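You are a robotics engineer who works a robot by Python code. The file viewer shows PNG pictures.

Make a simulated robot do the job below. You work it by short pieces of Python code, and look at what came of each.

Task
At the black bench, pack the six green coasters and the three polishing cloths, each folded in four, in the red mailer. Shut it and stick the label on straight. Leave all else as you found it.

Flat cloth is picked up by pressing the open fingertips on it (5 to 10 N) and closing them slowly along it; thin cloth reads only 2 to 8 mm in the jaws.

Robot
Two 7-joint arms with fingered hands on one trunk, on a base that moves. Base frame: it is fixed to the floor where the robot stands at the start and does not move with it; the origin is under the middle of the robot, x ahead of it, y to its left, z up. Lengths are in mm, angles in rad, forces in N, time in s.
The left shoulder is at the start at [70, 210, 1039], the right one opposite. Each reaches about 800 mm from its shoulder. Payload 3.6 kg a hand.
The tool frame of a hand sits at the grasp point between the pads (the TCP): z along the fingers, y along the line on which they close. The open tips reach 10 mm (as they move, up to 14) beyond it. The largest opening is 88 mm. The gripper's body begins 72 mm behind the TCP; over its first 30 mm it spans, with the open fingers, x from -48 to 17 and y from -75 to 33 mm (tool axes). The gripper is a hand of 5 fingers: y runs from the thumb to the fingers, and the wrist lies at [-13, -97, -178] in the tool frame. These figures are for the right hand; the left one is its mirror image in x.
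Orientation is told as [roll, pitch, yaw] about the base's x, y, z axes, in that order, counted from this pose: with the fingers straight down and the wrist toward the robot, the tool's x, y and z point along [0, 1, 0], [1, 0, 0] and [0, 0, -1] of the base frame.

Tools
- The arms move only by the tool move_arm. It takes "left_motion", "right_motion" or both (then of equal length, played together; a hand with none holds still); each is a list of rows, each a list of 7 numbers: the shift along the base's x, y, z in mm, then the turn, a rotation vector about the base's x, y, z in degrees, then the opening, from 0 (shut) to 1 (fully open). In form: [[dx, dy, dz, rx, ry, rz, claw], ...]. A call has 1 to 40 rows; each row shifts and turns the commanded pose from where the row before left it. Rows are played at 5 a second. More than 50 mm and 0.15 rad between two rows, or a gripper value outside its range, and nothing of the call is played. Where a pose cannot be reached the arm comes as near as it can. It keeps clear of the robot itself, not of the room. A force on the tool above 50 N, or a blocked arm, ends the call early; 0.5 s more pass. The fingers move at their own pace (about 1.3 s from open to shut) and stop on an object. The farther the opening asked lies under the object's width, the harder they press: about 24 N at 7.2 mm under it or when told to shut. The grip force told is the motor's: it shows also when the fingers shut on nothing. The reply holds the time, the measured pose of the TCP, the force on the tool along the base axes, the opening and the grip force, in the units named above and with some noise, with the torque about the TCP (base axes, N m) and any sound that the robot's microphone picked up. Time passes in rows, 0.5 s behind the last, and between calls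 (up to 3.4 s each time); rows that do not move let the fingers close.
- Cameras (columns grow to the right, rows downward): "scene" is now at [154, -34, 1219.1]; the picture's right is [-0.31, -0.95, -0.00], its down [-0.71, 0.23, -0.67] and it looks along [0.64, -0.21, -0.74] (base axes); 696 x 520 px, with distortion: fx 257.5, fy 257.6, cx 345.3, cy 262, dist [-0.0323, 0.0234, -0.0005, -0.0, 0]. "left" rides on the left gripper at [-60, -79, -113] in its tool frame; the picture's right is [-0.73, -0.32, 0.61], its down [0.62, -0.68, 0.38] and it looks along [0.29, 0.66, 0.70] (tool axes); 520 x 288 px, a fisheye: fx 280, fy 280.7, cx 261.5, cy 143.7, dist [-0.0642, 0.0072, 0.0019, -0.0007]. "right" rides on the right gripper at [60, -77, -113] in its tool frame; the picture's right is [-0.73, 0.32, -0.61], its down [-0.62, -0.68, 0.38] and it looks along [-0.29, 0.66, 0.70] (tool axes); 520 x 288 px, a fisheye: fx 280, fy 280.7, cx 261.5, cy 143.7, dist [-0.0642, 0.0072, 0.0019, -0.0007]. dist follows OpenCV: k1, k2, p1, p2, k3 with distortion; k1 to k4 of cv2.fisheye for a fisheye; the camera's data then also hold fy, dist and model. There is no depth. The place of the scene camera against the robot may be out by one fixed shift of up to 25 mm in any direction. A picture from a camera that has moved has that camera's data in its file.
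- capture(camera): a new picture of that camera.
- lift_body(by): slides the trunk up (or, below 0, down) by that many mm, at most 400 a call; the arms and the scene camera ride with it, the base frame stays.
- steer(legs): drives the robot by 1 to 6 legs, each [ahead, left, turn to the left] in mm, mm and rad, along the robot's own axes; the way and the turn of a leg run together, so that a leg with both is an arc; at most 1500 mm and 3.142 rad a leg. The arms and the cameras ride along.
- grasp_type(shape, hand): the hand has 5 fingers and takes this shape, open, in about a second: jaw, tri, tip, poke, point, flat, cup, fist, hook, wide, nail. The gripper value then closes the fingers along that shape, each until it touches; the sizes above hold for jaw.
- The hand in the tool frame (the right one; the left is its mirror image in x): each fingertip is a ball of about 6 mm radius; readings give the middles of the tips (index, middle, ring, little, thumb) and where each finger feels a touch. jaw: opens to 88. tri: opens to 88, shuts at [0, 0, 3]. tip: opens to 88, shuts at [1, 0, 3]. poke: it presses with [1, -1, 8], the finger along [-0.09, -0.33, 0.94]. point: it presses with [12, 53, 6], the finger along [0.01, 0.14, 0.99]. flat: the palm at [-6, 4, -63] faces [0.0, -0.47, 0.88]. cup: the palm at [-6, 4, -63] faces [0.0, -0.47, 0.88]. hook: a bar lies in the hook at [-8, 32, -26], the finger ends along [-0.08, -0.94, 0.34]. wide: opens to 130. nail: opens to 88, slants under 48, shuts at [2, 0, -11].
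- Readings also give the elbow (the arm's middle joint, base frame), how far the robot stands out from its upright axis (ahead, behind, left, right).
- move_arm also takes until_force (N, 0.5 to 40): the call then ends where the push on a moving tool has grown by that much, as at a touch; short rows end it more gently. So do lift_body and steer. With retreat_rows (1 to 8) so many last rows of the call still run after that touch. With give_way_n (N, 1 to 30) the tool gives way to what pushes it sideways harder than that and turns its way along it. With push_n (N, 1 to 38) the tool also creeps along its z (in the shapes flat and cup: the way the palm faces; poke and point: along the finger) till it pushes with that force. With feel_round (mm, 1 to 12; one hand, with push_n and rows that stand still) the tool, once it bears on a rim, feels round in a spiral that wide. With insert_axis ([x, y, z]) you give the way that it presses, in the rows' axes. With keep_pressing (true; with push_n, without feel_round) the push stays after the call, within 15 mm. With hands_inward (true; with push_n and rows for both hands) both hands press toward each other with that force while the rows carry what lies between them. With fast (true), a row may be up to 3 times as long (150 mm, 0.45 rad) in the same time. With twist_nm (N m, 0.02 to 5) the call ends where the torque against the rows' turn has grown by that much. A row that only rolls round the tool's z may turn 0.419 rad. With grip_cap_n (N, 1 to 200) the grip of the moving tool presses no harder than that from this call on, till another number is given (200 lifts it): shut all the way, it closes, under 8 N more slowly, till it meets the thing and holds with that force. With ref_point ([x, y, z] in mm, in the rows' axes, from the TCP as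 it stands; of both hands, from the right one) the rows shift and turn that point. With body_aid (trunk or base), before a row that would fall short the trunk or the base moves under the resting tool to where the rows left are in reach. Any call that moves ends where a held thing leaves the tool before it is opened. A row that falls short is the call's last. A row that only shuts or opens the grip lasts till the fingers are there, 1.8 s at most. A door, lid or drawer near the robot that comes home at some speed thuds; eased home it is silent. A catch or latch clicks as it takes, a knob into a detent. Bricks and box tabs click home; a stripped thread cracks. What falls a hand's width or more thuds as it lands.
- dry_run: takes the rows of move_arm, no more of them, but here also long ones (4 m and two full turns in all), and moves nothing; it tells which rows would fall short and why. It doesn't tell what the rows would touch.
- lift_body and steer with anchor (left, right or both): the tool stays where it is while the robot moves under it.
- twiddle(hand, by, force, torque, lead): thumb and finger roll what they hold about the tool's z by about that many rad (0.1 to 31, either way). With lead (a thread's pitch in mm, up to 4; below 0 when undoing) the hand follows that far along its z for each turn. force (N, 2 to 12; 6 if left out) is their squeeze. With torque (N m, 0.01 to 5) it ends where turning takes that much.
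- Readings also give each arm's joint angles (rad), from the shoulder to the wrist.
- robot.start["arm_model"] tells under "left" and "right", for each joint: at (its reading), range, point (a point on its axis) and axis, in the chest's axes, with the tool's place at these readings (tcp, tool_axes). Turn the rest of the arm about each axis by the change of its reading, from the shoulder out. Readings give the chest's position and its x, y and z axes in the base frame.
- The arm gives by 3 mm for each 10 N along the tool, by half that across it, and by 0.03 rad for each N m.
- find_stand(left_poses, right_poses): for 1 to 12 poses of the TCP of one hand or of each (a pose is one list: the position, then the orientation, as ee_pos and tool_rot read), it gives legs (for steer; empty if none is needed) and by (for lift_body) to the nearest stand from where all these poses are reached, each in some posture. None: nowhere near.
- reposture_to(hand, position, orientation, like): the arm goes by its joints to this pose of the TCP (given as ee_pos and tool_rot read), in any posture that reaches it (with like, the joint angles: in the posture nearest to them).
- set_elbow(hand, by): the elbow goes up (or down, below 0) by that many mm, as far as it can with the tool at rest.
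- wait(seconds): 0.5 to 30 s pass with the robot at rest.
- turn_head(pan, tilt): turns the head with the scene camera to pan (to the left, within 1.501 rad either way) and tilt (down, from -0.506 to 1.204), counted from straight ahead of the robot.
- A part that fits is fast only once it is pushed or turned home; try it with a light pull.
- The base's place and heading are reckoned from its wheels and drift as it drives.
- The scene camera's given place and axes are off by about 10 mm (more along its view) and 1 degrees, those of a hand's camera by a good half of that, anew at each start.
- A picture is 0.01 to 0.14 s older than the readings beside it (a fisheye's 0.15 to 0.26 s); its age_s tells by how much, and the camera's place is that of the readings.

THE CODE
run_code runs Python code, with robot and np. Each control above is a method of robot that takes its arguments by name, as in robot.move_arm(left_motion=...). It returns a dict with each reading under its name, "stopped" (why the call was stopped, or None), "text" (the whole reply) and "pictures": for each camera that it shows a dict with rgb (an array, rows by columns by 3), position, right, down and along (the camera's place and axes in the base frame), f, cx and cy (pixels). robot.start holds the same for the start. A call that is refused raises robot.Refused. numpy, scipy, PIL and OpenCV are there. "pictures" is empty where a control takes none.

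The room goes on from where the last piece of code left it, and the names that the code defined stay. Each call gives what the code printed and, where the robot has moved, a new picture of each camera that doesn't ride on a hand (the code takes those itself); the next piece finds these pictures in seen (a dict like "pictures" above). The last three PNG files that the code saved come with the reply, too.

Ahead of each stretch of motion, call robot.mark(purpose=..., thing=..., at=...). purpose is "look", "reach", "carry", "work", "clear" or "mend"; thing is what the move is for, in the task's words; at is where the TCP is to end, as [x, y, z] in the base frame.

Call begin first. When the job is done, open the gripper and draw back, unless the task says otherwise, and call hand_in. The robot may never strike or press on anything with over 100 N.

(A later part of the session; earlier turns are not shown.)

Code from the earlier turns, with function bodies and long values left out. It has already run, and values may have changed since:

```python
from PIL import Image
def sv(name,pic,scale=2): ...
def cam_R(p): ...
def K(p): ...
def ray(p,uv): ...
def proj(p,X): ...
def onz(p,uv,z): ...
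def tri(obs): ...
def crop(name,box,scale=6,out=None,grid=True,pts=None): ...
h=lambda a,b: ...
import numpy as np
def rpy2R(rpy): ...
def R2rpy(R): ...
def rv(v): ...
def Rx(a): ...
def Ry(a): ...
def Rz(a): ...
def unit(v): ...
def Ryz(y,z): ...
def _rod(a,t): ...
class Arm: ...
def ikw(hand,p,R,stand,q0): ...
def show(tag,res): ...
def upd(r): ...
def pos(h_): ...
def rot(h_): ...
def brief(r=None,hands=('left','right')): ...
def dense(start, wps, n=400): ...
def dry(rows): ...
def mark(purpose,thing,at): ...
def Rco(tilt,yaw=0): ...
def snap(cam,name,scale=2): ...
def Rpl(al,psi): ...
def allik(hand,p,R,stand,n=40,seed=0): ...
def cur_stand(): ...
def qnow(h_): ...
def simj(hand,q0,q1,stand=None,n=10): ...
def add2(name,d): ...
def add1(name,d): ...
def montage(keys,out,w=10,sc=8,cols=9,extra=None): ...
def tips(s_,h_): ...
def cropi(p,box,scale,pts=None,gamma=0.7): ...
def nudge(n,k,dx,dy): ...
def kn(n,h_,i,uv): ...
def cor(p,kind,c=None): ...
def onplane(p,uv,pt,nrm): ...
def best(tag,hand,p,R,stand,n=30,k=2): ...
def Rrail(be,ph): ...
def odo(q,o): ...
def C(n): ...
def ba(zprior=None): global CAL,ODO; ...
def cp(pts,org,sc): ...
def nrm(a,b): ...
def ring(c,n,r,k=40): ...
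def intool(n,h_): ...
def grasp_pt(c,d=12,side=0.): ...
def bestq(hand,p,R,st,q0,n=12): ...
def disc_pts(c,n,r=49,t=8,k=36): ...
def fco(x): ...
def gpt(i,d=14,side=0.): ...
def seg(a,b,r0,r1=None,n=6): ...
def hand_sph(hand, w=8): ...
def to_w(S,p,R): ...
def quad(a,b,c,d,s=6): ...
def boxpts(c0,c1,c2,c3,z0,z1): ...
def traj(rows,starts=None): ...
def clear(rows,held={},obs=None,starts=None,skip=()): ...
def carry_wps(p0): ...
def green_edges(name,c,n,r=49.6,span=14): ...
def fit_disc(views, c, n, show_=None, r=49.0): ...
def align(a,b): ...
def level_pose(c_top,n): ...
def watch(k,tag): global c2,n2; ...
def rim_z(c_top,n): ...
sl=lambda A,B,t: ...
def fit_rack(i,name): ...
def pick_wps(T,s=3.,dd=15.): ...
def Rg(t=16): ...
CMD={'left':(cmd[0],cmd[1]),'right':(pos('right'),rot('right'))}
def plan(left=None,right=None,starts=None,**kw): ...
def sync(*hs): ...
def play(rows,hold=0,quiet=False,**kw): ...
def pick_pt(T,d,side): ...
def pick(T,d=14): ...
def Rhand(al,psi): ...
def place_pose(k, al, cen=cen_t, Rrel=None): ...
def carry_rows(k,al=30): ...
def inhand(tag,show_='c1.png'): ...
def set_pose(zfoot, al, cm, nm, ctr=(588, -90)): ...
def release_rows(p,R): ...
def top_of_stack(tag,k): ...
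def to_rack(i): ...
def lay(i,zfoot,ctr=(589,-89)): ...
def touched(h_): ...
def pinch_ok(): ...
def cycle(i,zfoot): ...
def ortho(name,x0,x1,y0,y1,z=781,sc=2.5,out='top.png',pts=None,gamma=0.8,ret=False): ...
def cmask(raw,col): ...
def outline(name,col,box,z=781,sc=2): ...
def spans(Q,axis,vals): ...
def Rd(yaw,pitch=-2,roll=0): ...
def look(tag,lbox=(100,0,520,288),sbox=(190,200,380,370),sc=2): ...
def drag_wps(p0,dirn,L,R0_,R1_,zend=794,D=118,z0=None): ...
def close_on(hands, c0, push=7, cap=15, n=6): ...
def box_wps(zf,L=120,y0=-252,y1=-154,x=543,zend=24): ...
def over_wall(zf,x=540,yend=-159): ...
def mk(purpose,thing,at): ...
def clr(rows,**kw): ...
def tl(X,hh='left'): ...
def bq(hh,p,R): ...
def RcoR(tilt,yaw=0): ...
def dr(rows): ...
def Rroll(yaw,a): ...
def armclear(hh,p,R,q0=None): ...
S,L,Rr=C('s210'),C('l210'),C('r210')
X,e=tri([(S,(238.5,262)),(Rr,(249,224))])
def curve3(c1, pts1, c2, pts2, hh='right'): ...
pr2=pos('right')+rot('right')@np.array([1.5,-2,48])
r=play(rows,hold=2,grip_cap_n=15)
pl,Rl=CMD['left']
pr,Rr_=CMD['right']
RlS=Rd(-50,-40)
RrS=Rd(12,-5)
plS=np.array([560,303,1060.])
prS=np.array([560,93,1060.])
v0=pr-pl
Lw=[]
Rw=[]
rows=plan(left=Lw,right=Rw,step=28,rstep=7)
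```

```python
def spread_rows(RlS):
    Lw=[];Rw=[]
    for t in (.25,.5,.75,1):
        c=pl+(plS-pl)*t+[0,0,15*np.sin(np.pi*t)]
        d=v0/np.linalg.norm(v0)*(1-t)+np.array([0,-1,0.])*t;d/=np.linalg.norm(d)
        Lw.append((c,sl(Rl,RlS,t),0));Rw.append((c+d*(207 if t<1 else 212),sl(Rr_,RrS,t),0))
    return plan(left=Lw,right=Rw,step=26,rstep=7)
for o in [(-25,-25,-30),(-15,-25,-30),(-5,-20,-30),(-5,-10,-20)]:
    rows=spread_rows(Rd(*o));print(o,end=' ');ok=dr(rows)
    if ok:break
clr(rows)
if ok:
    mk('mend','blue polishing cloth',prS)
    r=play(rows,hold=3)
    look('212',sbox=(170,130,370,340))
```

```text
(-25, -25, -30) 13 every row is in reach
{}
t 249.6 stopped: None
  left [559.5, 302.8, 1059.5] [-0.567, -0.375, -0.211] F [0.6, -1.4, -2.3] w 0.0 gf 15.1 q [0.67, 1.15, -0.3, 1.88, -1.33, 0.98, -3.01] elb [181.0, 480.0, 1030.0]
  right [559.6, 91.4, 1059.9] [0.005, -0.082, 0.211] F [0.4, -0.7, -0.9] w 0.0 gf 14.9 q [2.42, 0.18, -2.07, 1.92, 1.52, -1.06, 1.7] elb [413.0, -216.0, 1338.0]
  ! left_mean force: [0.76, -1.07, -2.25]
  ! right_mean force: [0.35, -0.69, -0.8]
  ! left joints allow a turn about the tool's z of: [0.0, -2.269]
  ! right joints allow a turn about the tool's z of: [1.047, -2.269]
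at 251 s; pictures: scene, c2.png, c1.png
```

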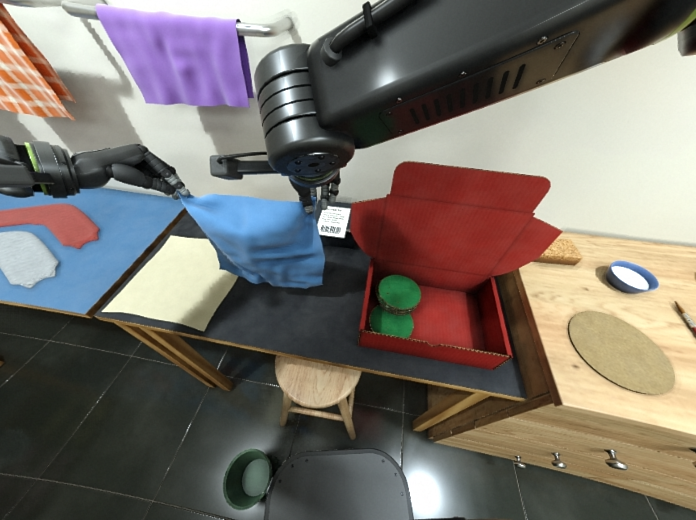

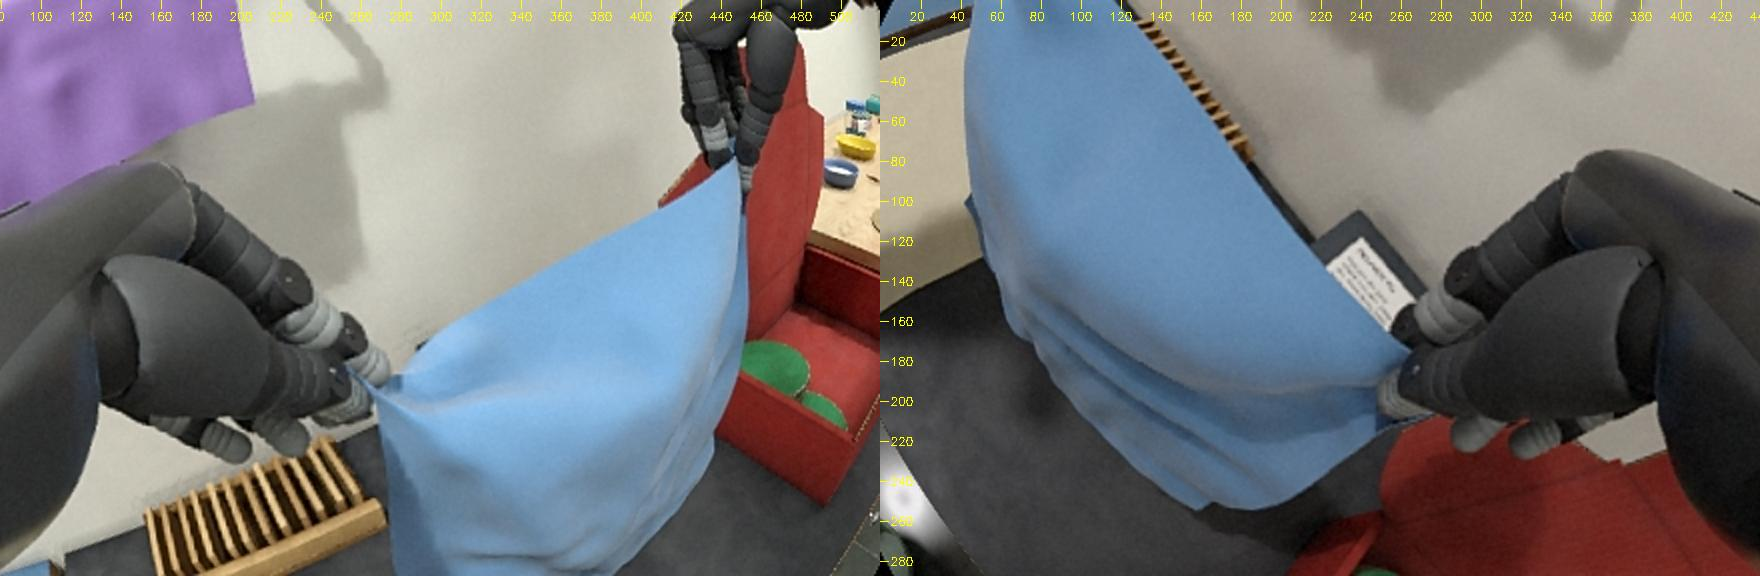

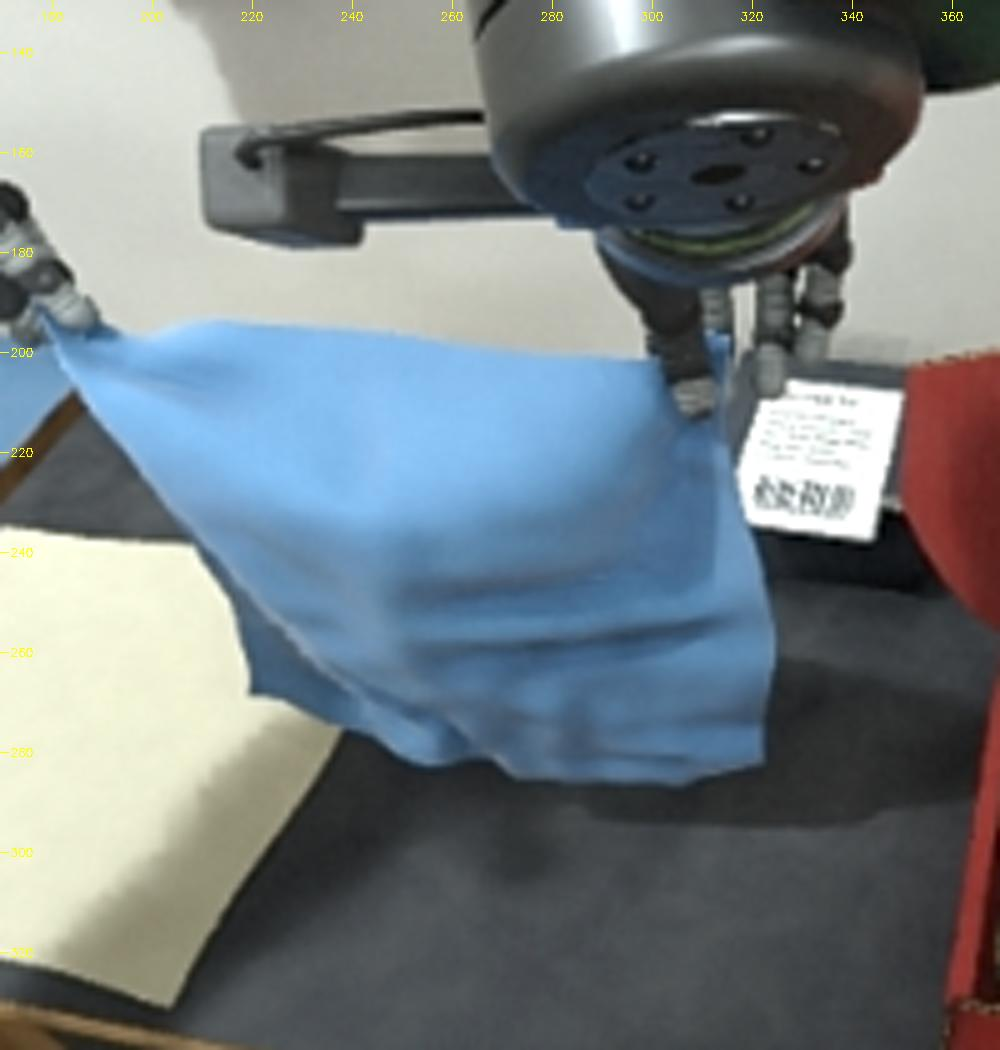

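```python
snap('left','l213',0);snap('right','r213',0);snap('scene','s213',0)
Image.fromarray(cropi('s213',(170,185,335,300),8,None,1.0)).save('c1.png')
Image.fromarray(cropi('r213',(30,60,290,270),4.5,None,.9)).save('c2.png')
Image.fromarray(cropi('l213',(250,70,470,288),4.5,None,1.0)).save('c3.png')
```

```text
at 252 s; pictures: c1.png, c2.png, c3.png
```

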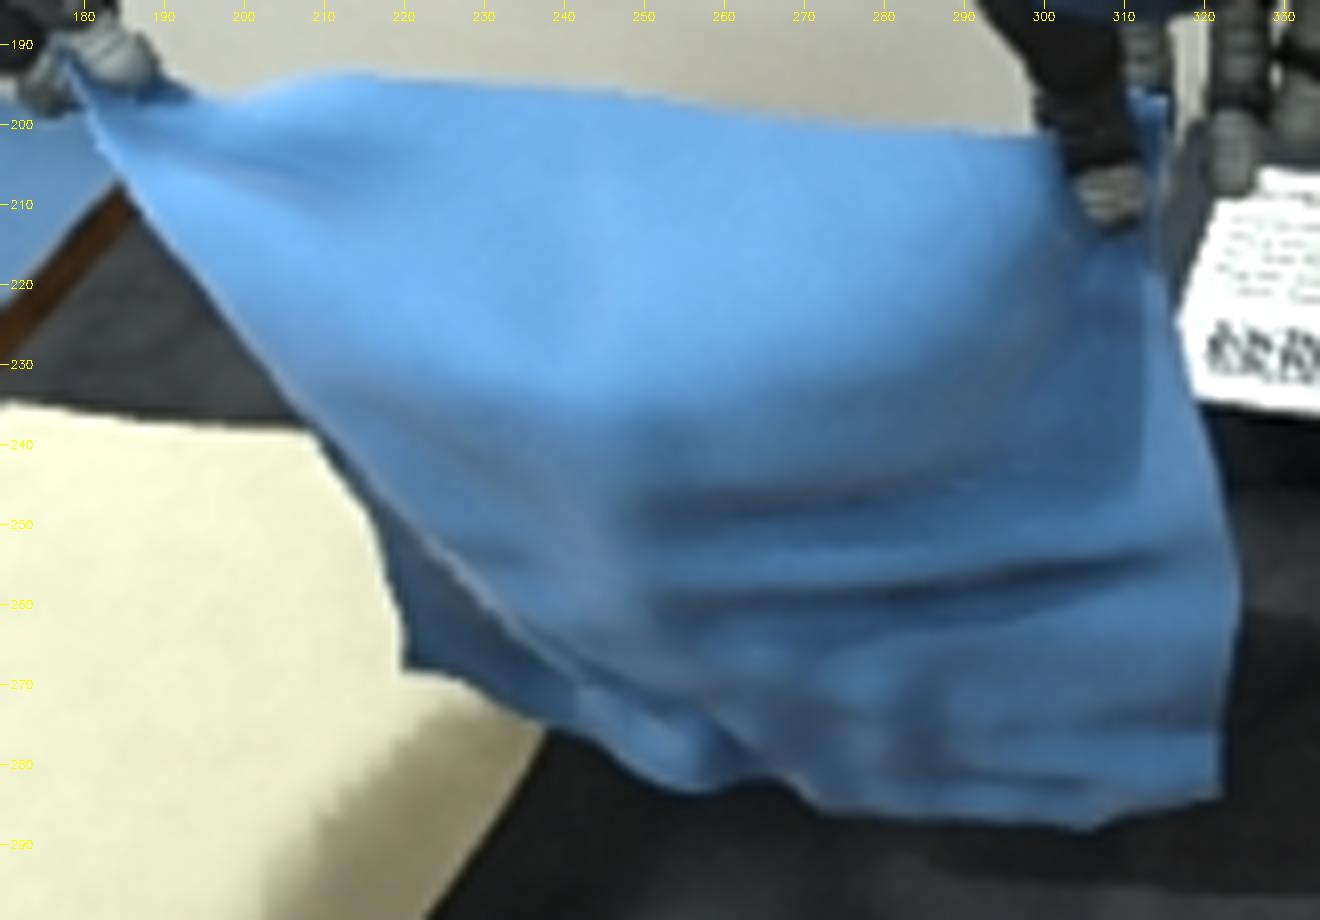

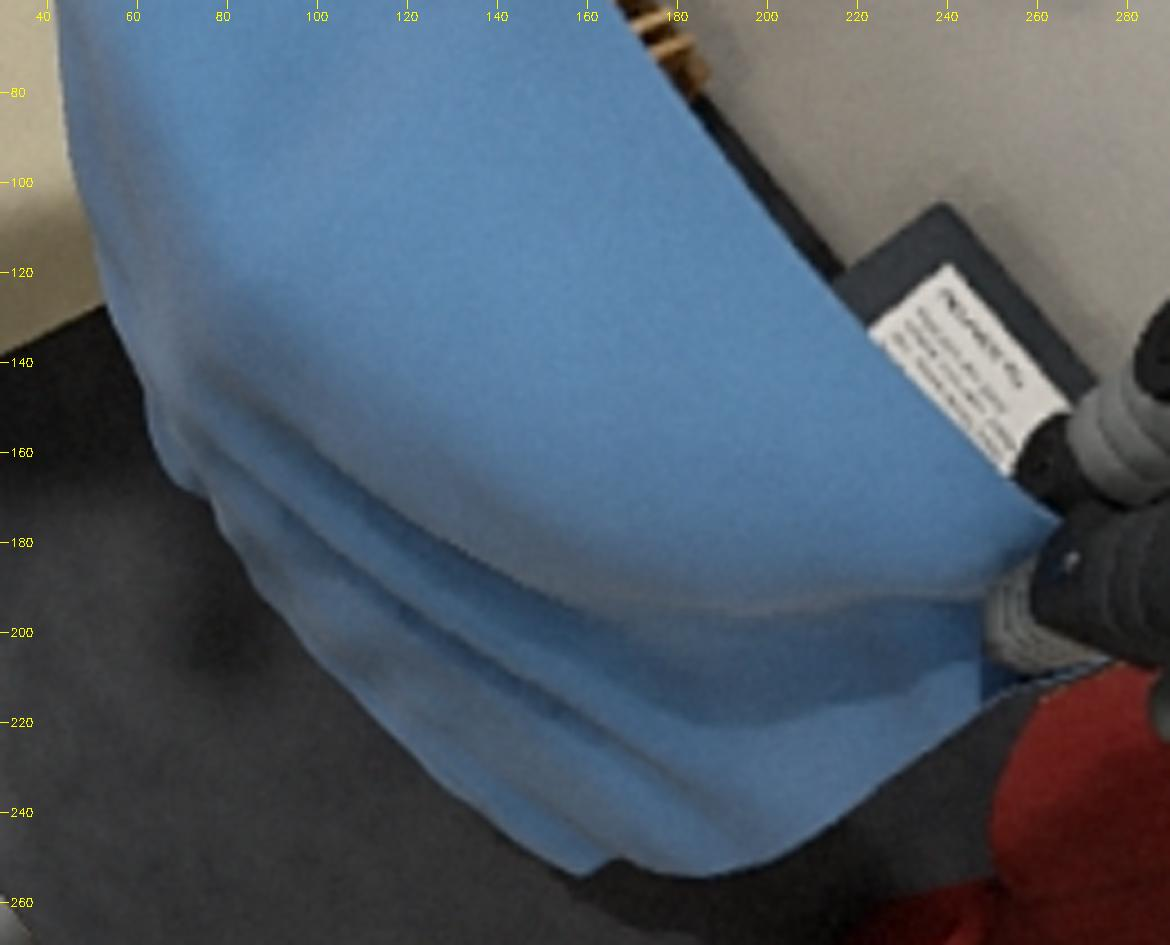

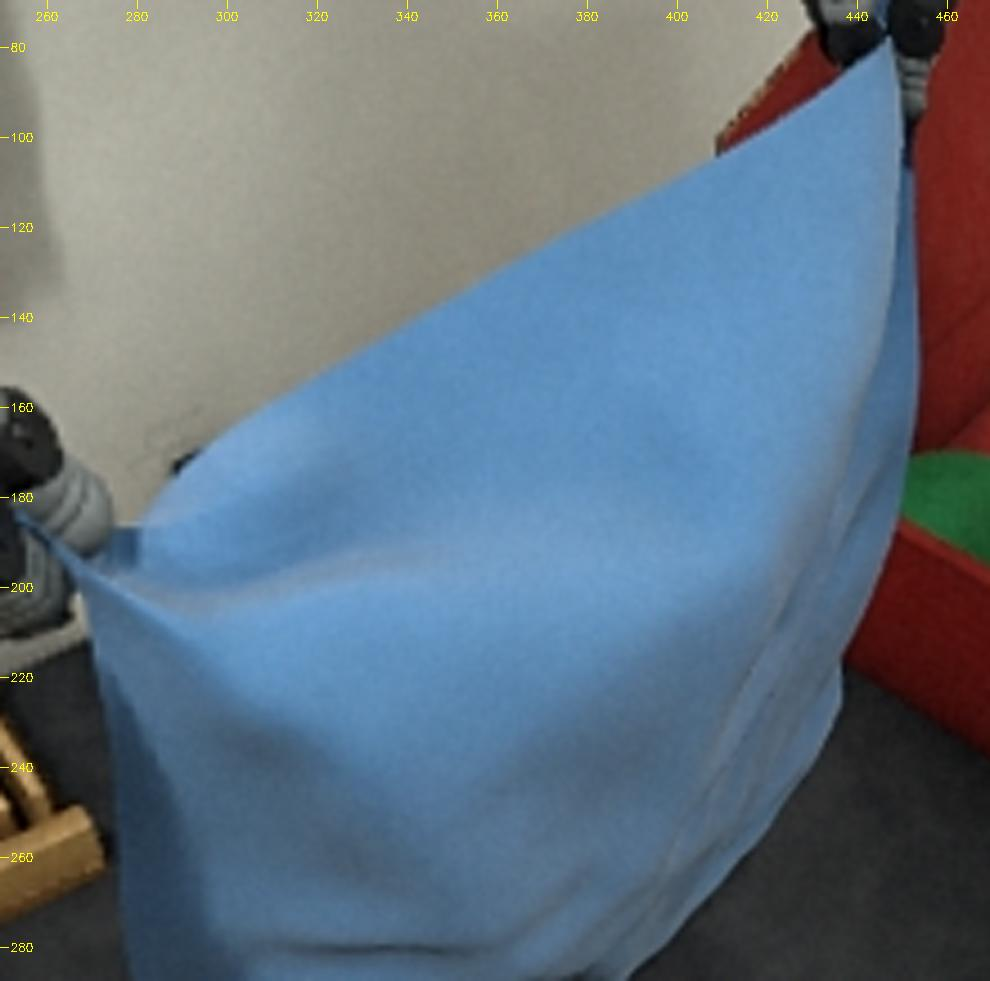

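```python
S,L,Rr=C('s213'),C('l213'),C('r213')
print('C',tri([(S,(322,284)),(Rr,(167,250))]),tri([(S,(322,284)),(L,(436,222))]))
print('C2',tri([(S,(306,288)),(Rr,(158,254))]),tri([(S,(306,288)),(L,(436,230))]))
print('mid',tri([(S,(255,283.5)),(Rr,(68,167))]))
print('DC mid',tri([(S,(324.5,258)),(Rr,(200,251))]))
for x in (540,560,580,600):
    print(x,[onplane(S,uv,np.array([x,0,0.]),np.array([1.,0,0])).round(0) for uv in [(220,268),(255,283.5),(272,286),(306,288),(322,284)]])
```

```text
C (array([566. ,  77.2, 849.1]), array([7., 7.])) (array([554.9,  78.1, 863.4]), array([4.3, 4.3]))
C2 (array([533.3,  94.8, 890. ]), array([16.1, 16.1])) (array([536.1, 105.3, 877.7]), array([8.8, 8.8]))
mid (array([545.8, 227.3, 840.2]), array([2.2, 2.2]))
DC mid (array([557.5,  69.3, 943.7]), array([2.9, 2.9]))
540 [array([540., 290., 890.]), array([540., 226., 848.]), array([540., 188., 847.]), array([540., 111., 856.]), array([540.,  76., 878.])]
560 [array([560., 310., 861.]), array([560., 241., 816.]), array([560., 201., 815.]), array([560., 119., 824.]), array([560.,  81., 848.])]
580 [array([580., 330., 833.]), array([580., 257., 785.]), array([580., 213., 783.]), array([580., 127., 793.]), array([580.,  87., 819.])]
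600 [array([600., 350., 804.]), array([600., 272., 753.]), array([600., 226., 751.]), array([600., 135., 762.]), array([600.,  92., 789.])]
at 252 s; pictures: none, as the robot has not moved
```

```python
sync('left','right');pl,Rl=CMD['left'];pr,Rr_=CMD['right']
prof=[(585,1048),(577,1020),(552,996),(512,957),(472,917),(450,897)]
RlE=Rd(-12,-20,-25);RrE=Rd(14,0)
def two(prof,yl,yr,Rl0,Rl1,Rr0,Rr1,**kw):
    n=len(prof)
    return plan(left=[(np.array([x,yl,z],float),sl(Rl0,Rl1,(i+1)/n),0) for i,(x,z) in enumerate(prof)],
                right=[(np.array([x,yr,z],float),sl(Rr0,Rr1,(i+1)/n),0) for i,(x,z) in enumerate(prof)],**kw)
rows=two(prof,295,82,Rl,RlE,Rr_,RrE,step=18)
ok=dr(rows);clr(rows)
if ok:
    mk('work','blue polishing cloth',[450,82,897])
    r=play(rows,hold=1)
    look('214',sbox=(170,200,370,370))
```

```text
15 every row is in reach
{}
t 255.3 stopped: None
  left [449.7, 294.6, 897.4] [-0.454, -0.316, -0.056] F [1.1, -1.0, -2.6] w 0.0 gf 15.2 q [-0.22, 1.98, -0.45, 2.32, -1.32, -0.26, -2.98] elb [124.0, 481.0, 1220.0]
  right [450.5, 81.3, 897.0] [-0.005, -0.002, 0.241] F [0.3, -0.6, -0.2] w 0.0 gf 15.0 q [2.11, 0.01, -2.1, 2.23, 1.11, -1.2, 2.28] elb [460.0, -155.0, 1263.0]
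  ! left joints allow a turn about the tool's z of: [0.0, -1.047]
  ! right joints allow a turn about the tool's z of: [1.222, -3.491]
at 255 s; pictures: scene, c2.png, c1.png
```

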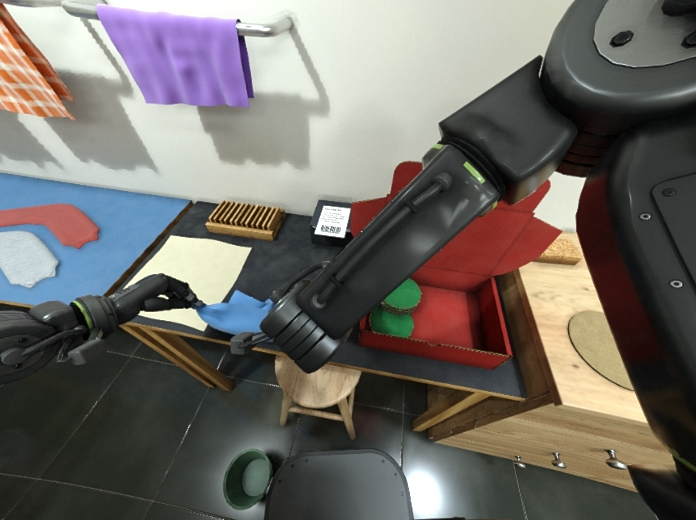

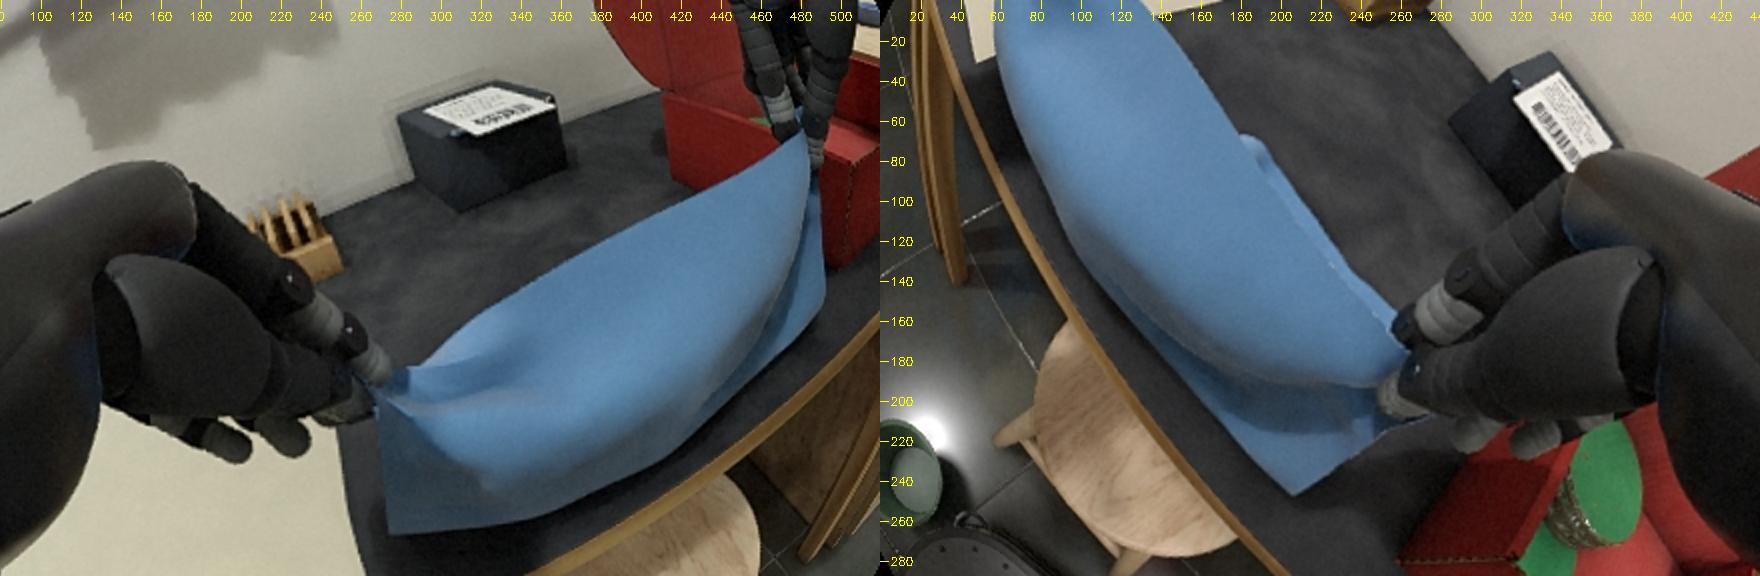

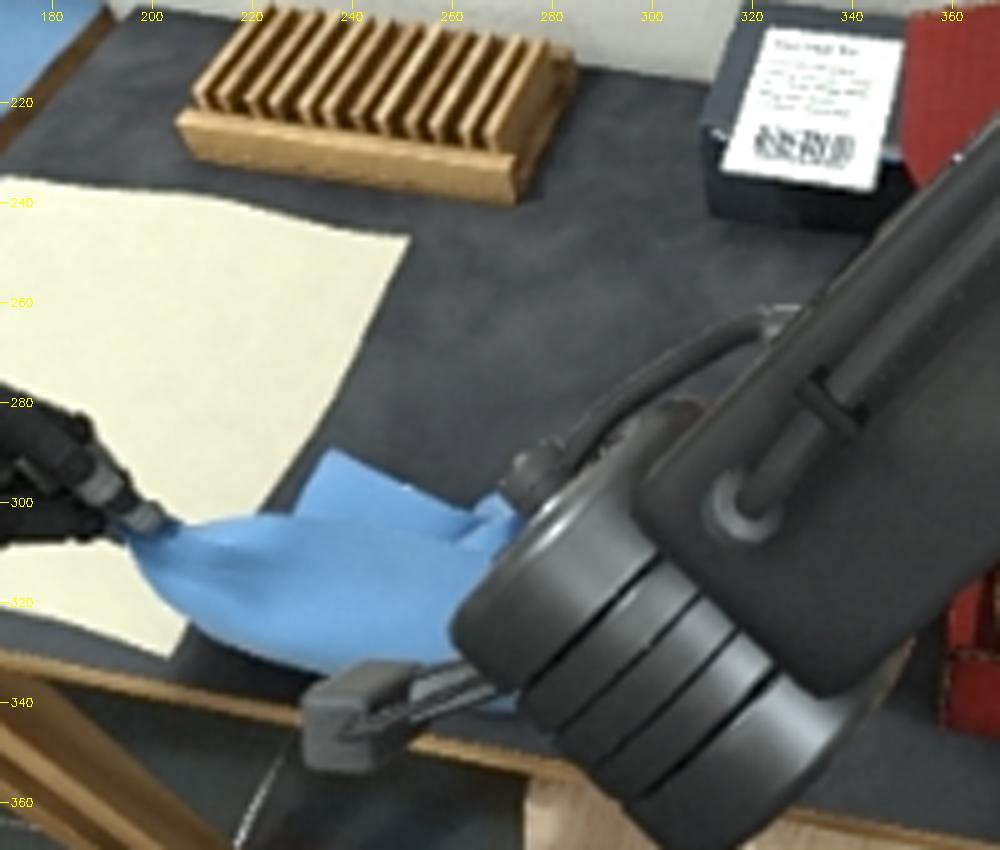

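```python
S,L,Rr=C('s214'),C('l214'),C('r214')
Image.fromarray(cropi('r214',(160,50,290,260),5,None,.9)).save('c2.png')
for uv in [(236,289.5),(228.5,302),(252,297),(264,302),(270,298.5)]:print('S',uv,onz(S,uv,783))
for uv in [(180,68),(190,69),(197,85),(220,115),(236,138),(259,161),(206,247),(160,197),(248,216)]:print('R',uv,onz(Rr,uv,783),onz(Rr,uv,795))
for uv in [(274,266),(350,258),(420,229),(492,150)]:print('L',uv,onz(L,uv,783),onz(L,uv,795))
print(tri([(L,(492,150)),(Rr,(206,247))]))
```

```text
S (236, 289.5) [556.72 296.85 783.  ]
S (228.5, 302) [520.73 300.33 783.  ]
S (252, 297) [542.05 250.78 783.  ]
S (264, 302) [533.05 218.05 783.  ]
S (270, 298.5) [544.37 207.14 783.  ]
R (180, 68) [559.41 203.94 783.  ] [548.74 199.54 795.  ]
R (190, 69) [570.2 197.4 783. ] [558.96 193.35 795.  ]
R (197, 85) [563.48 176.82 783.  ] [552.59 173.87 795.  ]
R (220, 115) [562.33 134.89 783.  ] [551.5  134.18 795.  ]
R (236, 138) [559.42 104.77 783.  ] [548.75 105.67 795.  ]
R (259, 161) [564.23  69.05 783.  ] [553.3   71.86 795.  ]
R (206, 247) [449.61  52.44 783.  ] [444.8   56.14 795.  ]
R (160, 197) [449.29 111.91 783.  ] [444.51 112.42 795.  ]
R (248, 216) [505.77  39.88 783.  ] [497.97  44.25 795.  ]
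L (274, 266) [482.01 306.75 783.  ] [473.61 305.97 795.  ]
L (350, 258) [452.31 245.44 783.  ] [445.61 248.16 795.  ]
L (420, 229) [437.25 178.   783.  ] [431.41 184.58 795.  ]
L (492, 150) [452.41  29.94 783.  ] [445.71  44.98 795.  ]
(array([439.6,  59.8, 806.9]), array([0.5, 0.5]))
at 255 s; pictures: c2.png
```

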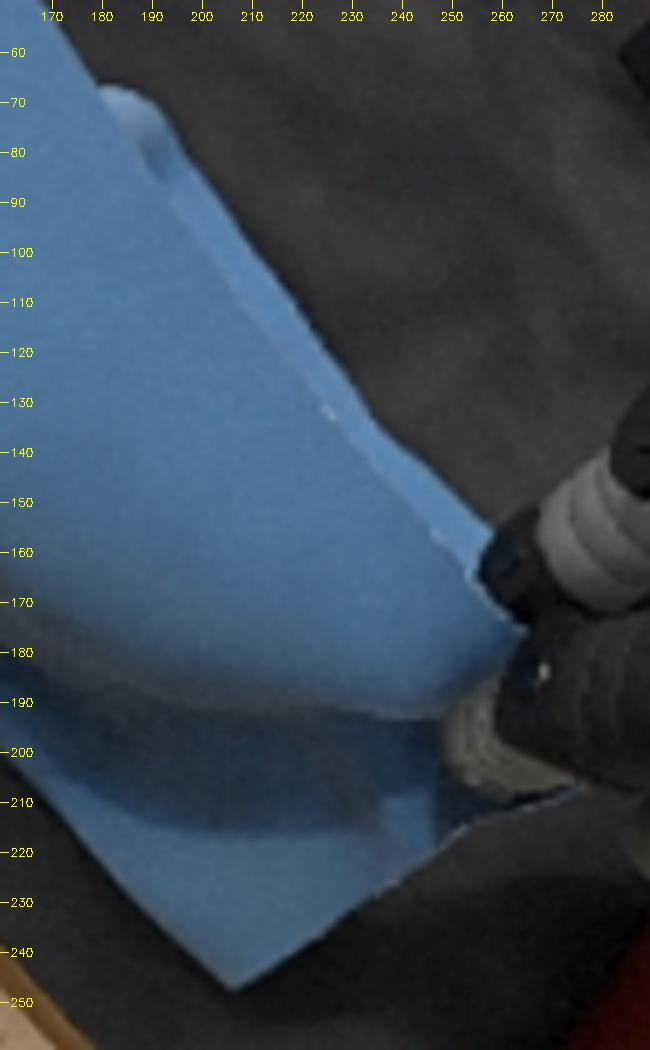

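```python
pl,Rl=CMD['left'];pr,Rr_=CMD['right']
Lw=[(np.array(p,float),Rl,0) for p in [(483,292,884),(512,289,862),(529,287,832),(533,287,807)]]
Rw=[(np.array(p,float),sl(Rr_,Rd(6,0),t),0) for p,t in [((485,79,882),.2),((516,76,858),.5),((535,74,826),.8),((540,74,798),1)]]
rows=plan(left=Lw,right=Rw,step=20)
ok=dr(rows);clr(rows)
if ok:
    mk('work','blue polishing cloth',Rw[-1][0])
    r=play(rows,hold=1)
    look('215',sbox=(190,230,370,370))
```

```text
9 every row is in reach
   near ('right', 'bench') 9 mm at row 9 [546.0, 65.0, 795.0]
   near ('left', 'bench') 13 mm at row 9 [542.0, 307.0, 799.0]
{'l:bench': (13, 9), 'r:bench': (9, 9)}
t 257.7 stopped: None
  left [532.5, 286.8, 807.1] [-0.456, -0.314, -0.056] F [0.9, -1.0, -2.3] w 0.0 gf 15.4 q [-1.09, 2.29, 0.13, 1.95, -1.24, -0.6, -2.85] elb [278.0, 448.0, 1185.0]
  right [540.2, 74.0, 797.9] [-0.004, -0.007, 0.105] F [1.0, -0.5, 0.1] w 0.0 gf 15.0 q [1.77, 0.07, -2.24, 1.91, 0.87, -1.19, 2.21] elb [498.0, -170.0, 1160.0]
  ! left joints allow a turn about the tool's z of: [0.349, -1.047]
  ! right joints allow a turn about the tool's z of: [1.396, -3.142]
at 258 s; pictures: scene, c2.png, c1.png
```

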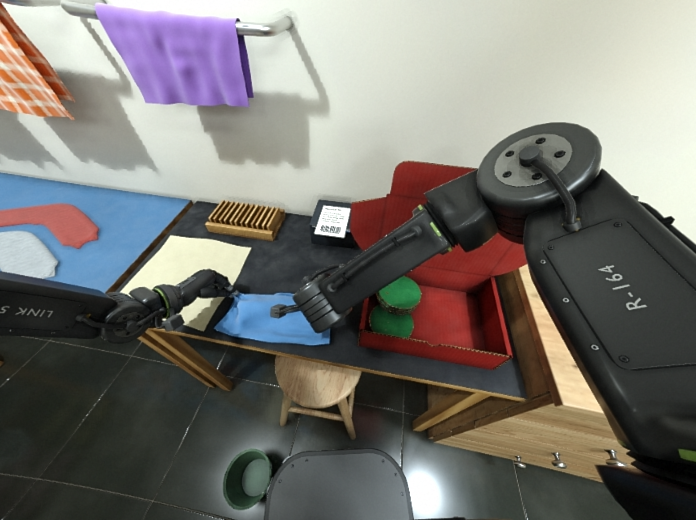

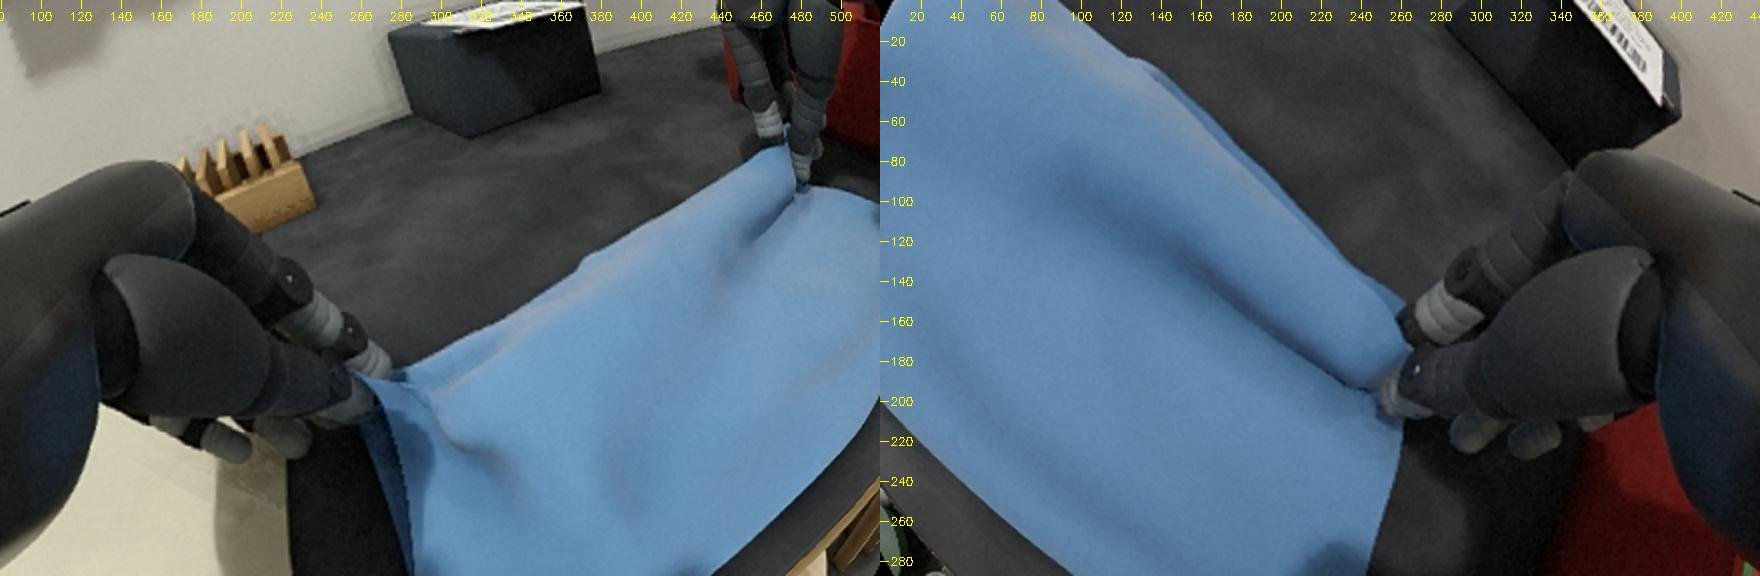

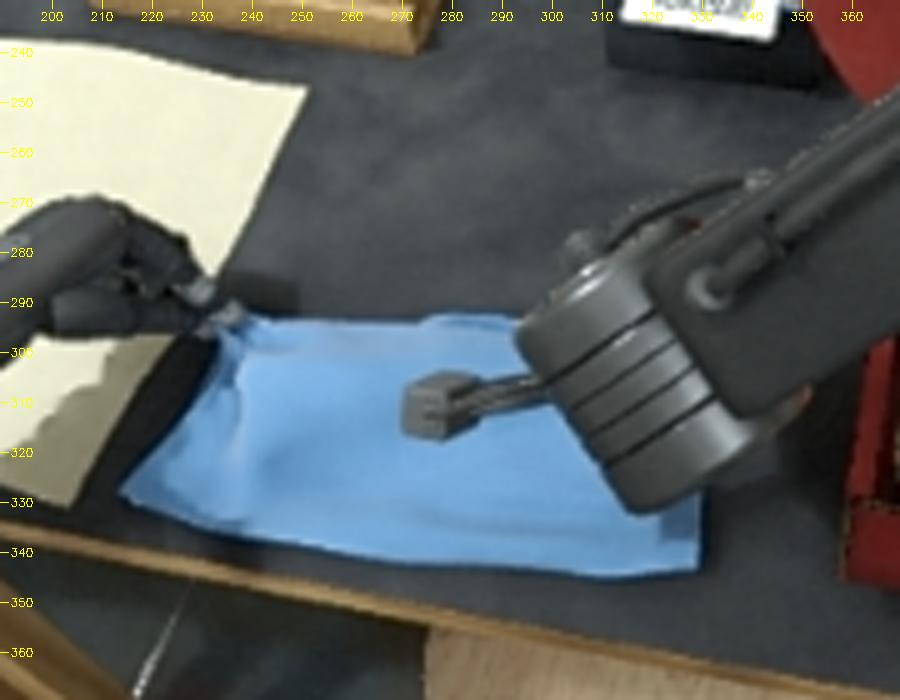

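```python
pl,Rl=CMD['left'];pr,Rr_=CMD['right']
r1=plan(left=[(pl+[2,2,0],Rl,.15),(pl+[5,8,5],Rl,.33),(pl+[6,22,22],Rl,.4)],right=[(pr+[3,0,0],Rr_,.15),(pr+[7,0,4],Rr_,.33),(pr+[12,0,24],Rr_,.4)],n=6)
s1={'left':(pl+[6,22,22],Rl,.4),'right':(pr+[12,0,24],Rr_,.4)}
RlW=Rd(-15,0);RrP=Rd(88,-1)
r2=plan(left=[(np.array([548,360,865.]),sl(Rl,RlW,.35),.5),(np.array([575,470,875.]),RlW,.68)],right=[(np.array([545,120,865.]),sl(Rr_,RrP,.35),.5),(np.array([505,250,855.]),RrP,.62)],starts=s1,step=35,rstep=8)
rows={k:r1[k]+r2[k] for k in r1}
ok=dr(rows);clr(rows)
if ok:
    mk('clear','blue polishing cloth',[505,250,855])
    r=play(rows,hold=1)
    look('216',sbox=(190,230,370,370))
```

```text
18 every row is in reach
   near ('right', 'bench') 8 mm at row 2 [554.0, 80.0, 795.0]
   near ('left', 'bench') 14 mm at row 1 [544.0, 307.0, 800.0]
{'l:bench': (14, 1), 'r:bench': (8, 2)}
t 262.5 stopped: None
  left [574.6, 469.7, 874.8] [0.0, 0.0, -0.265] F [-0.1, -2.0, -3.5] w 58.4 gf 0.0 q [-0.85, 2.52, -0.16, 1.49, -2.4, -0.44, -1.71] elb [296.0, 404.0, 1258.0]
  right [504.6, 249.8, 854.4] [0.0, -0.021, 1.538] F [0.5, 2.3, 1.9] w 52.2 gf 0.1 q [1.62, -0.04, -1.91, 1.41, 1.6, -0.58, 0.12] elb [492.0, -131.0, 1123.0]
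  ! left joints allow a turn about the tool's z of: [0.698, -2.094]
  ! right joints allow a turn about the tool's z of: [0.0, -1.047]
at 262 s; pictures: scene, c2.png, c1.png
```

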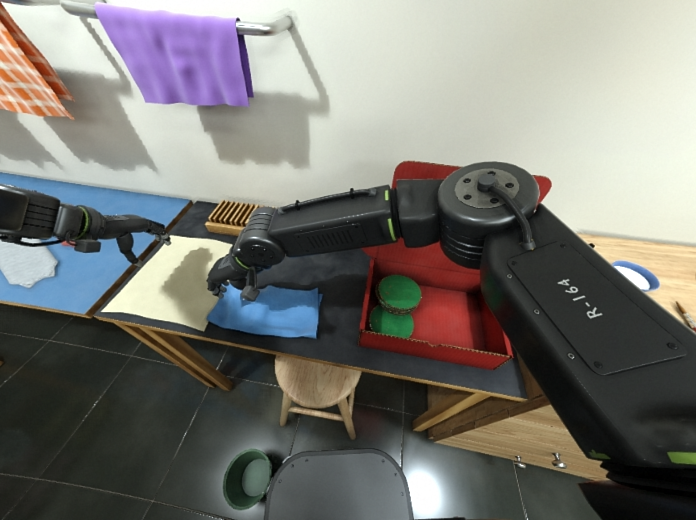

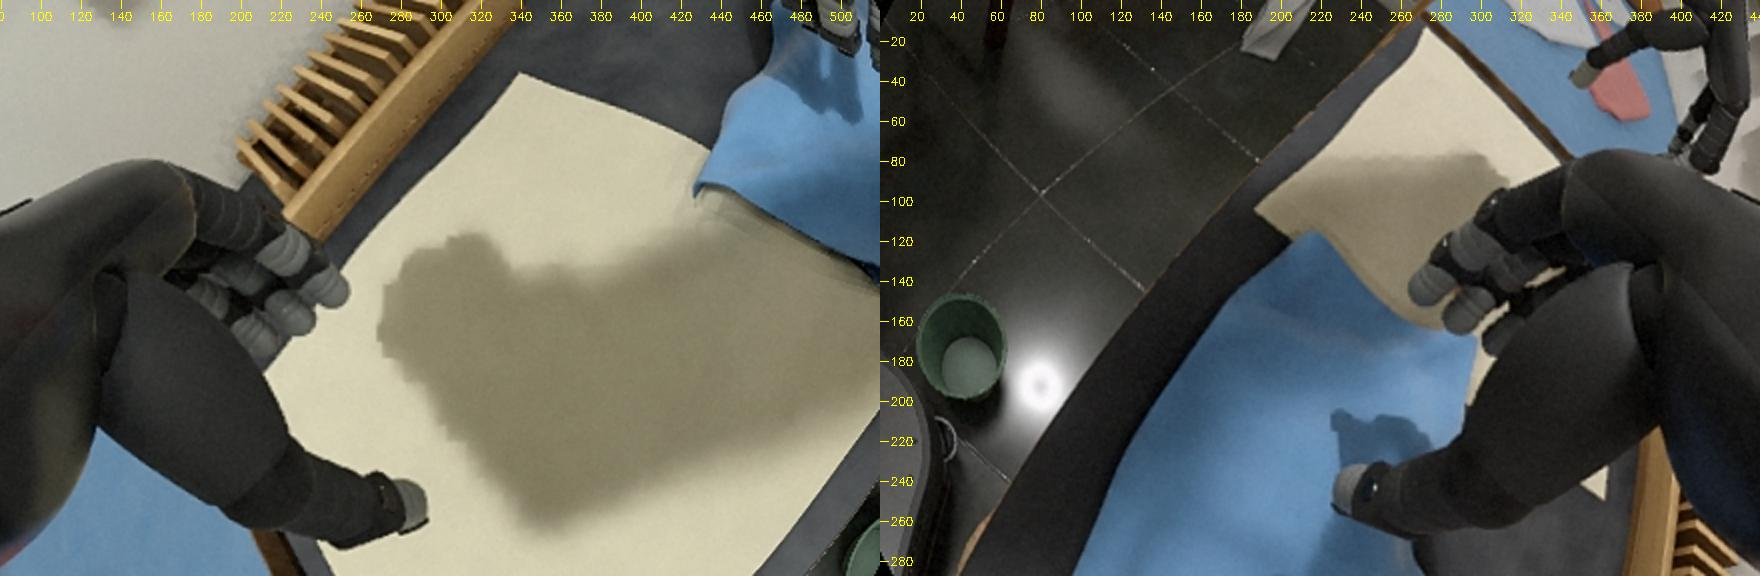

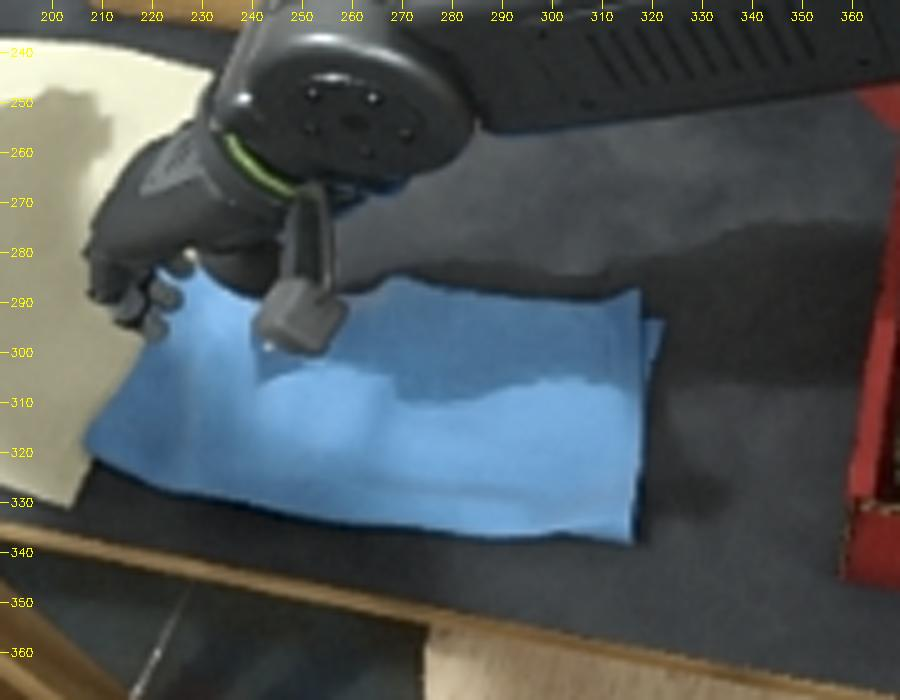

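```python
snap('left','l217',0);snap('right','r217',0);snap('scene','s217',0)
S,L,Rr=C('s217'),C('l217'),C('r217')
Image.fromarray(cropi('r217',(110,90,320,288),5,None,.9)).save('c2.png')
Image.fromarray(cropi('l217',(400,0,520,160),6,None,.9)).save('c3.png')
print('FL',tri([(L,(427,94)),(Rr,(297,168)),(S,(221,283))]),tri([(L,(427,94)),(Rr,(297,168))]))
print('NL',tri([(S,(206,318)),(Rr,(216,114))]))
for uv in [(317.5,287.5),(322.5,293.5),(316,338),(269,285),(250,290),(260,335),(222,327)]:print('S',uv,onz(S,uv,783),onz(S,uv,795))
Image.fromarray(cropi('s217',(195,265,335,350),9,None,1.0)).save('c1.png')
```

```text
FL (array([566.1, 338.8, 790.1]), array([0.9, 2.2, 2.4])) (array([565.6, 340. , 791.8]), array([0.6, 0.6]))
NL (array([471.2, 327.5, 791.8]), array([0.8, 0.8]))
S (317.5, 287.5) [591.87 101.81 783.  ] [584.05  99.46 795.  ]
S (322.5, 293.5) [576.6   86.45 783.  ] [569.12  84.45 795.  ]
S (316, 338) [464.17  79.2  783.  ] [459.26  77.37 795.  ]
S (269, 285) [581.49 221.33 783.  ] [573.91 216.26 795.  ]
S (250, 290) [560.51 262.16 783.  ] [553.4  256.16 795.  ]
S (260, 335) [453.42 199.41 783.  ] [448.75 194.84 795.  ]
S (222, 327) [459.   287.72 783.  ] [454.2  281.13 795.  ]
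at 262 s; pictures: c2.png, c3.png, c1.png
```

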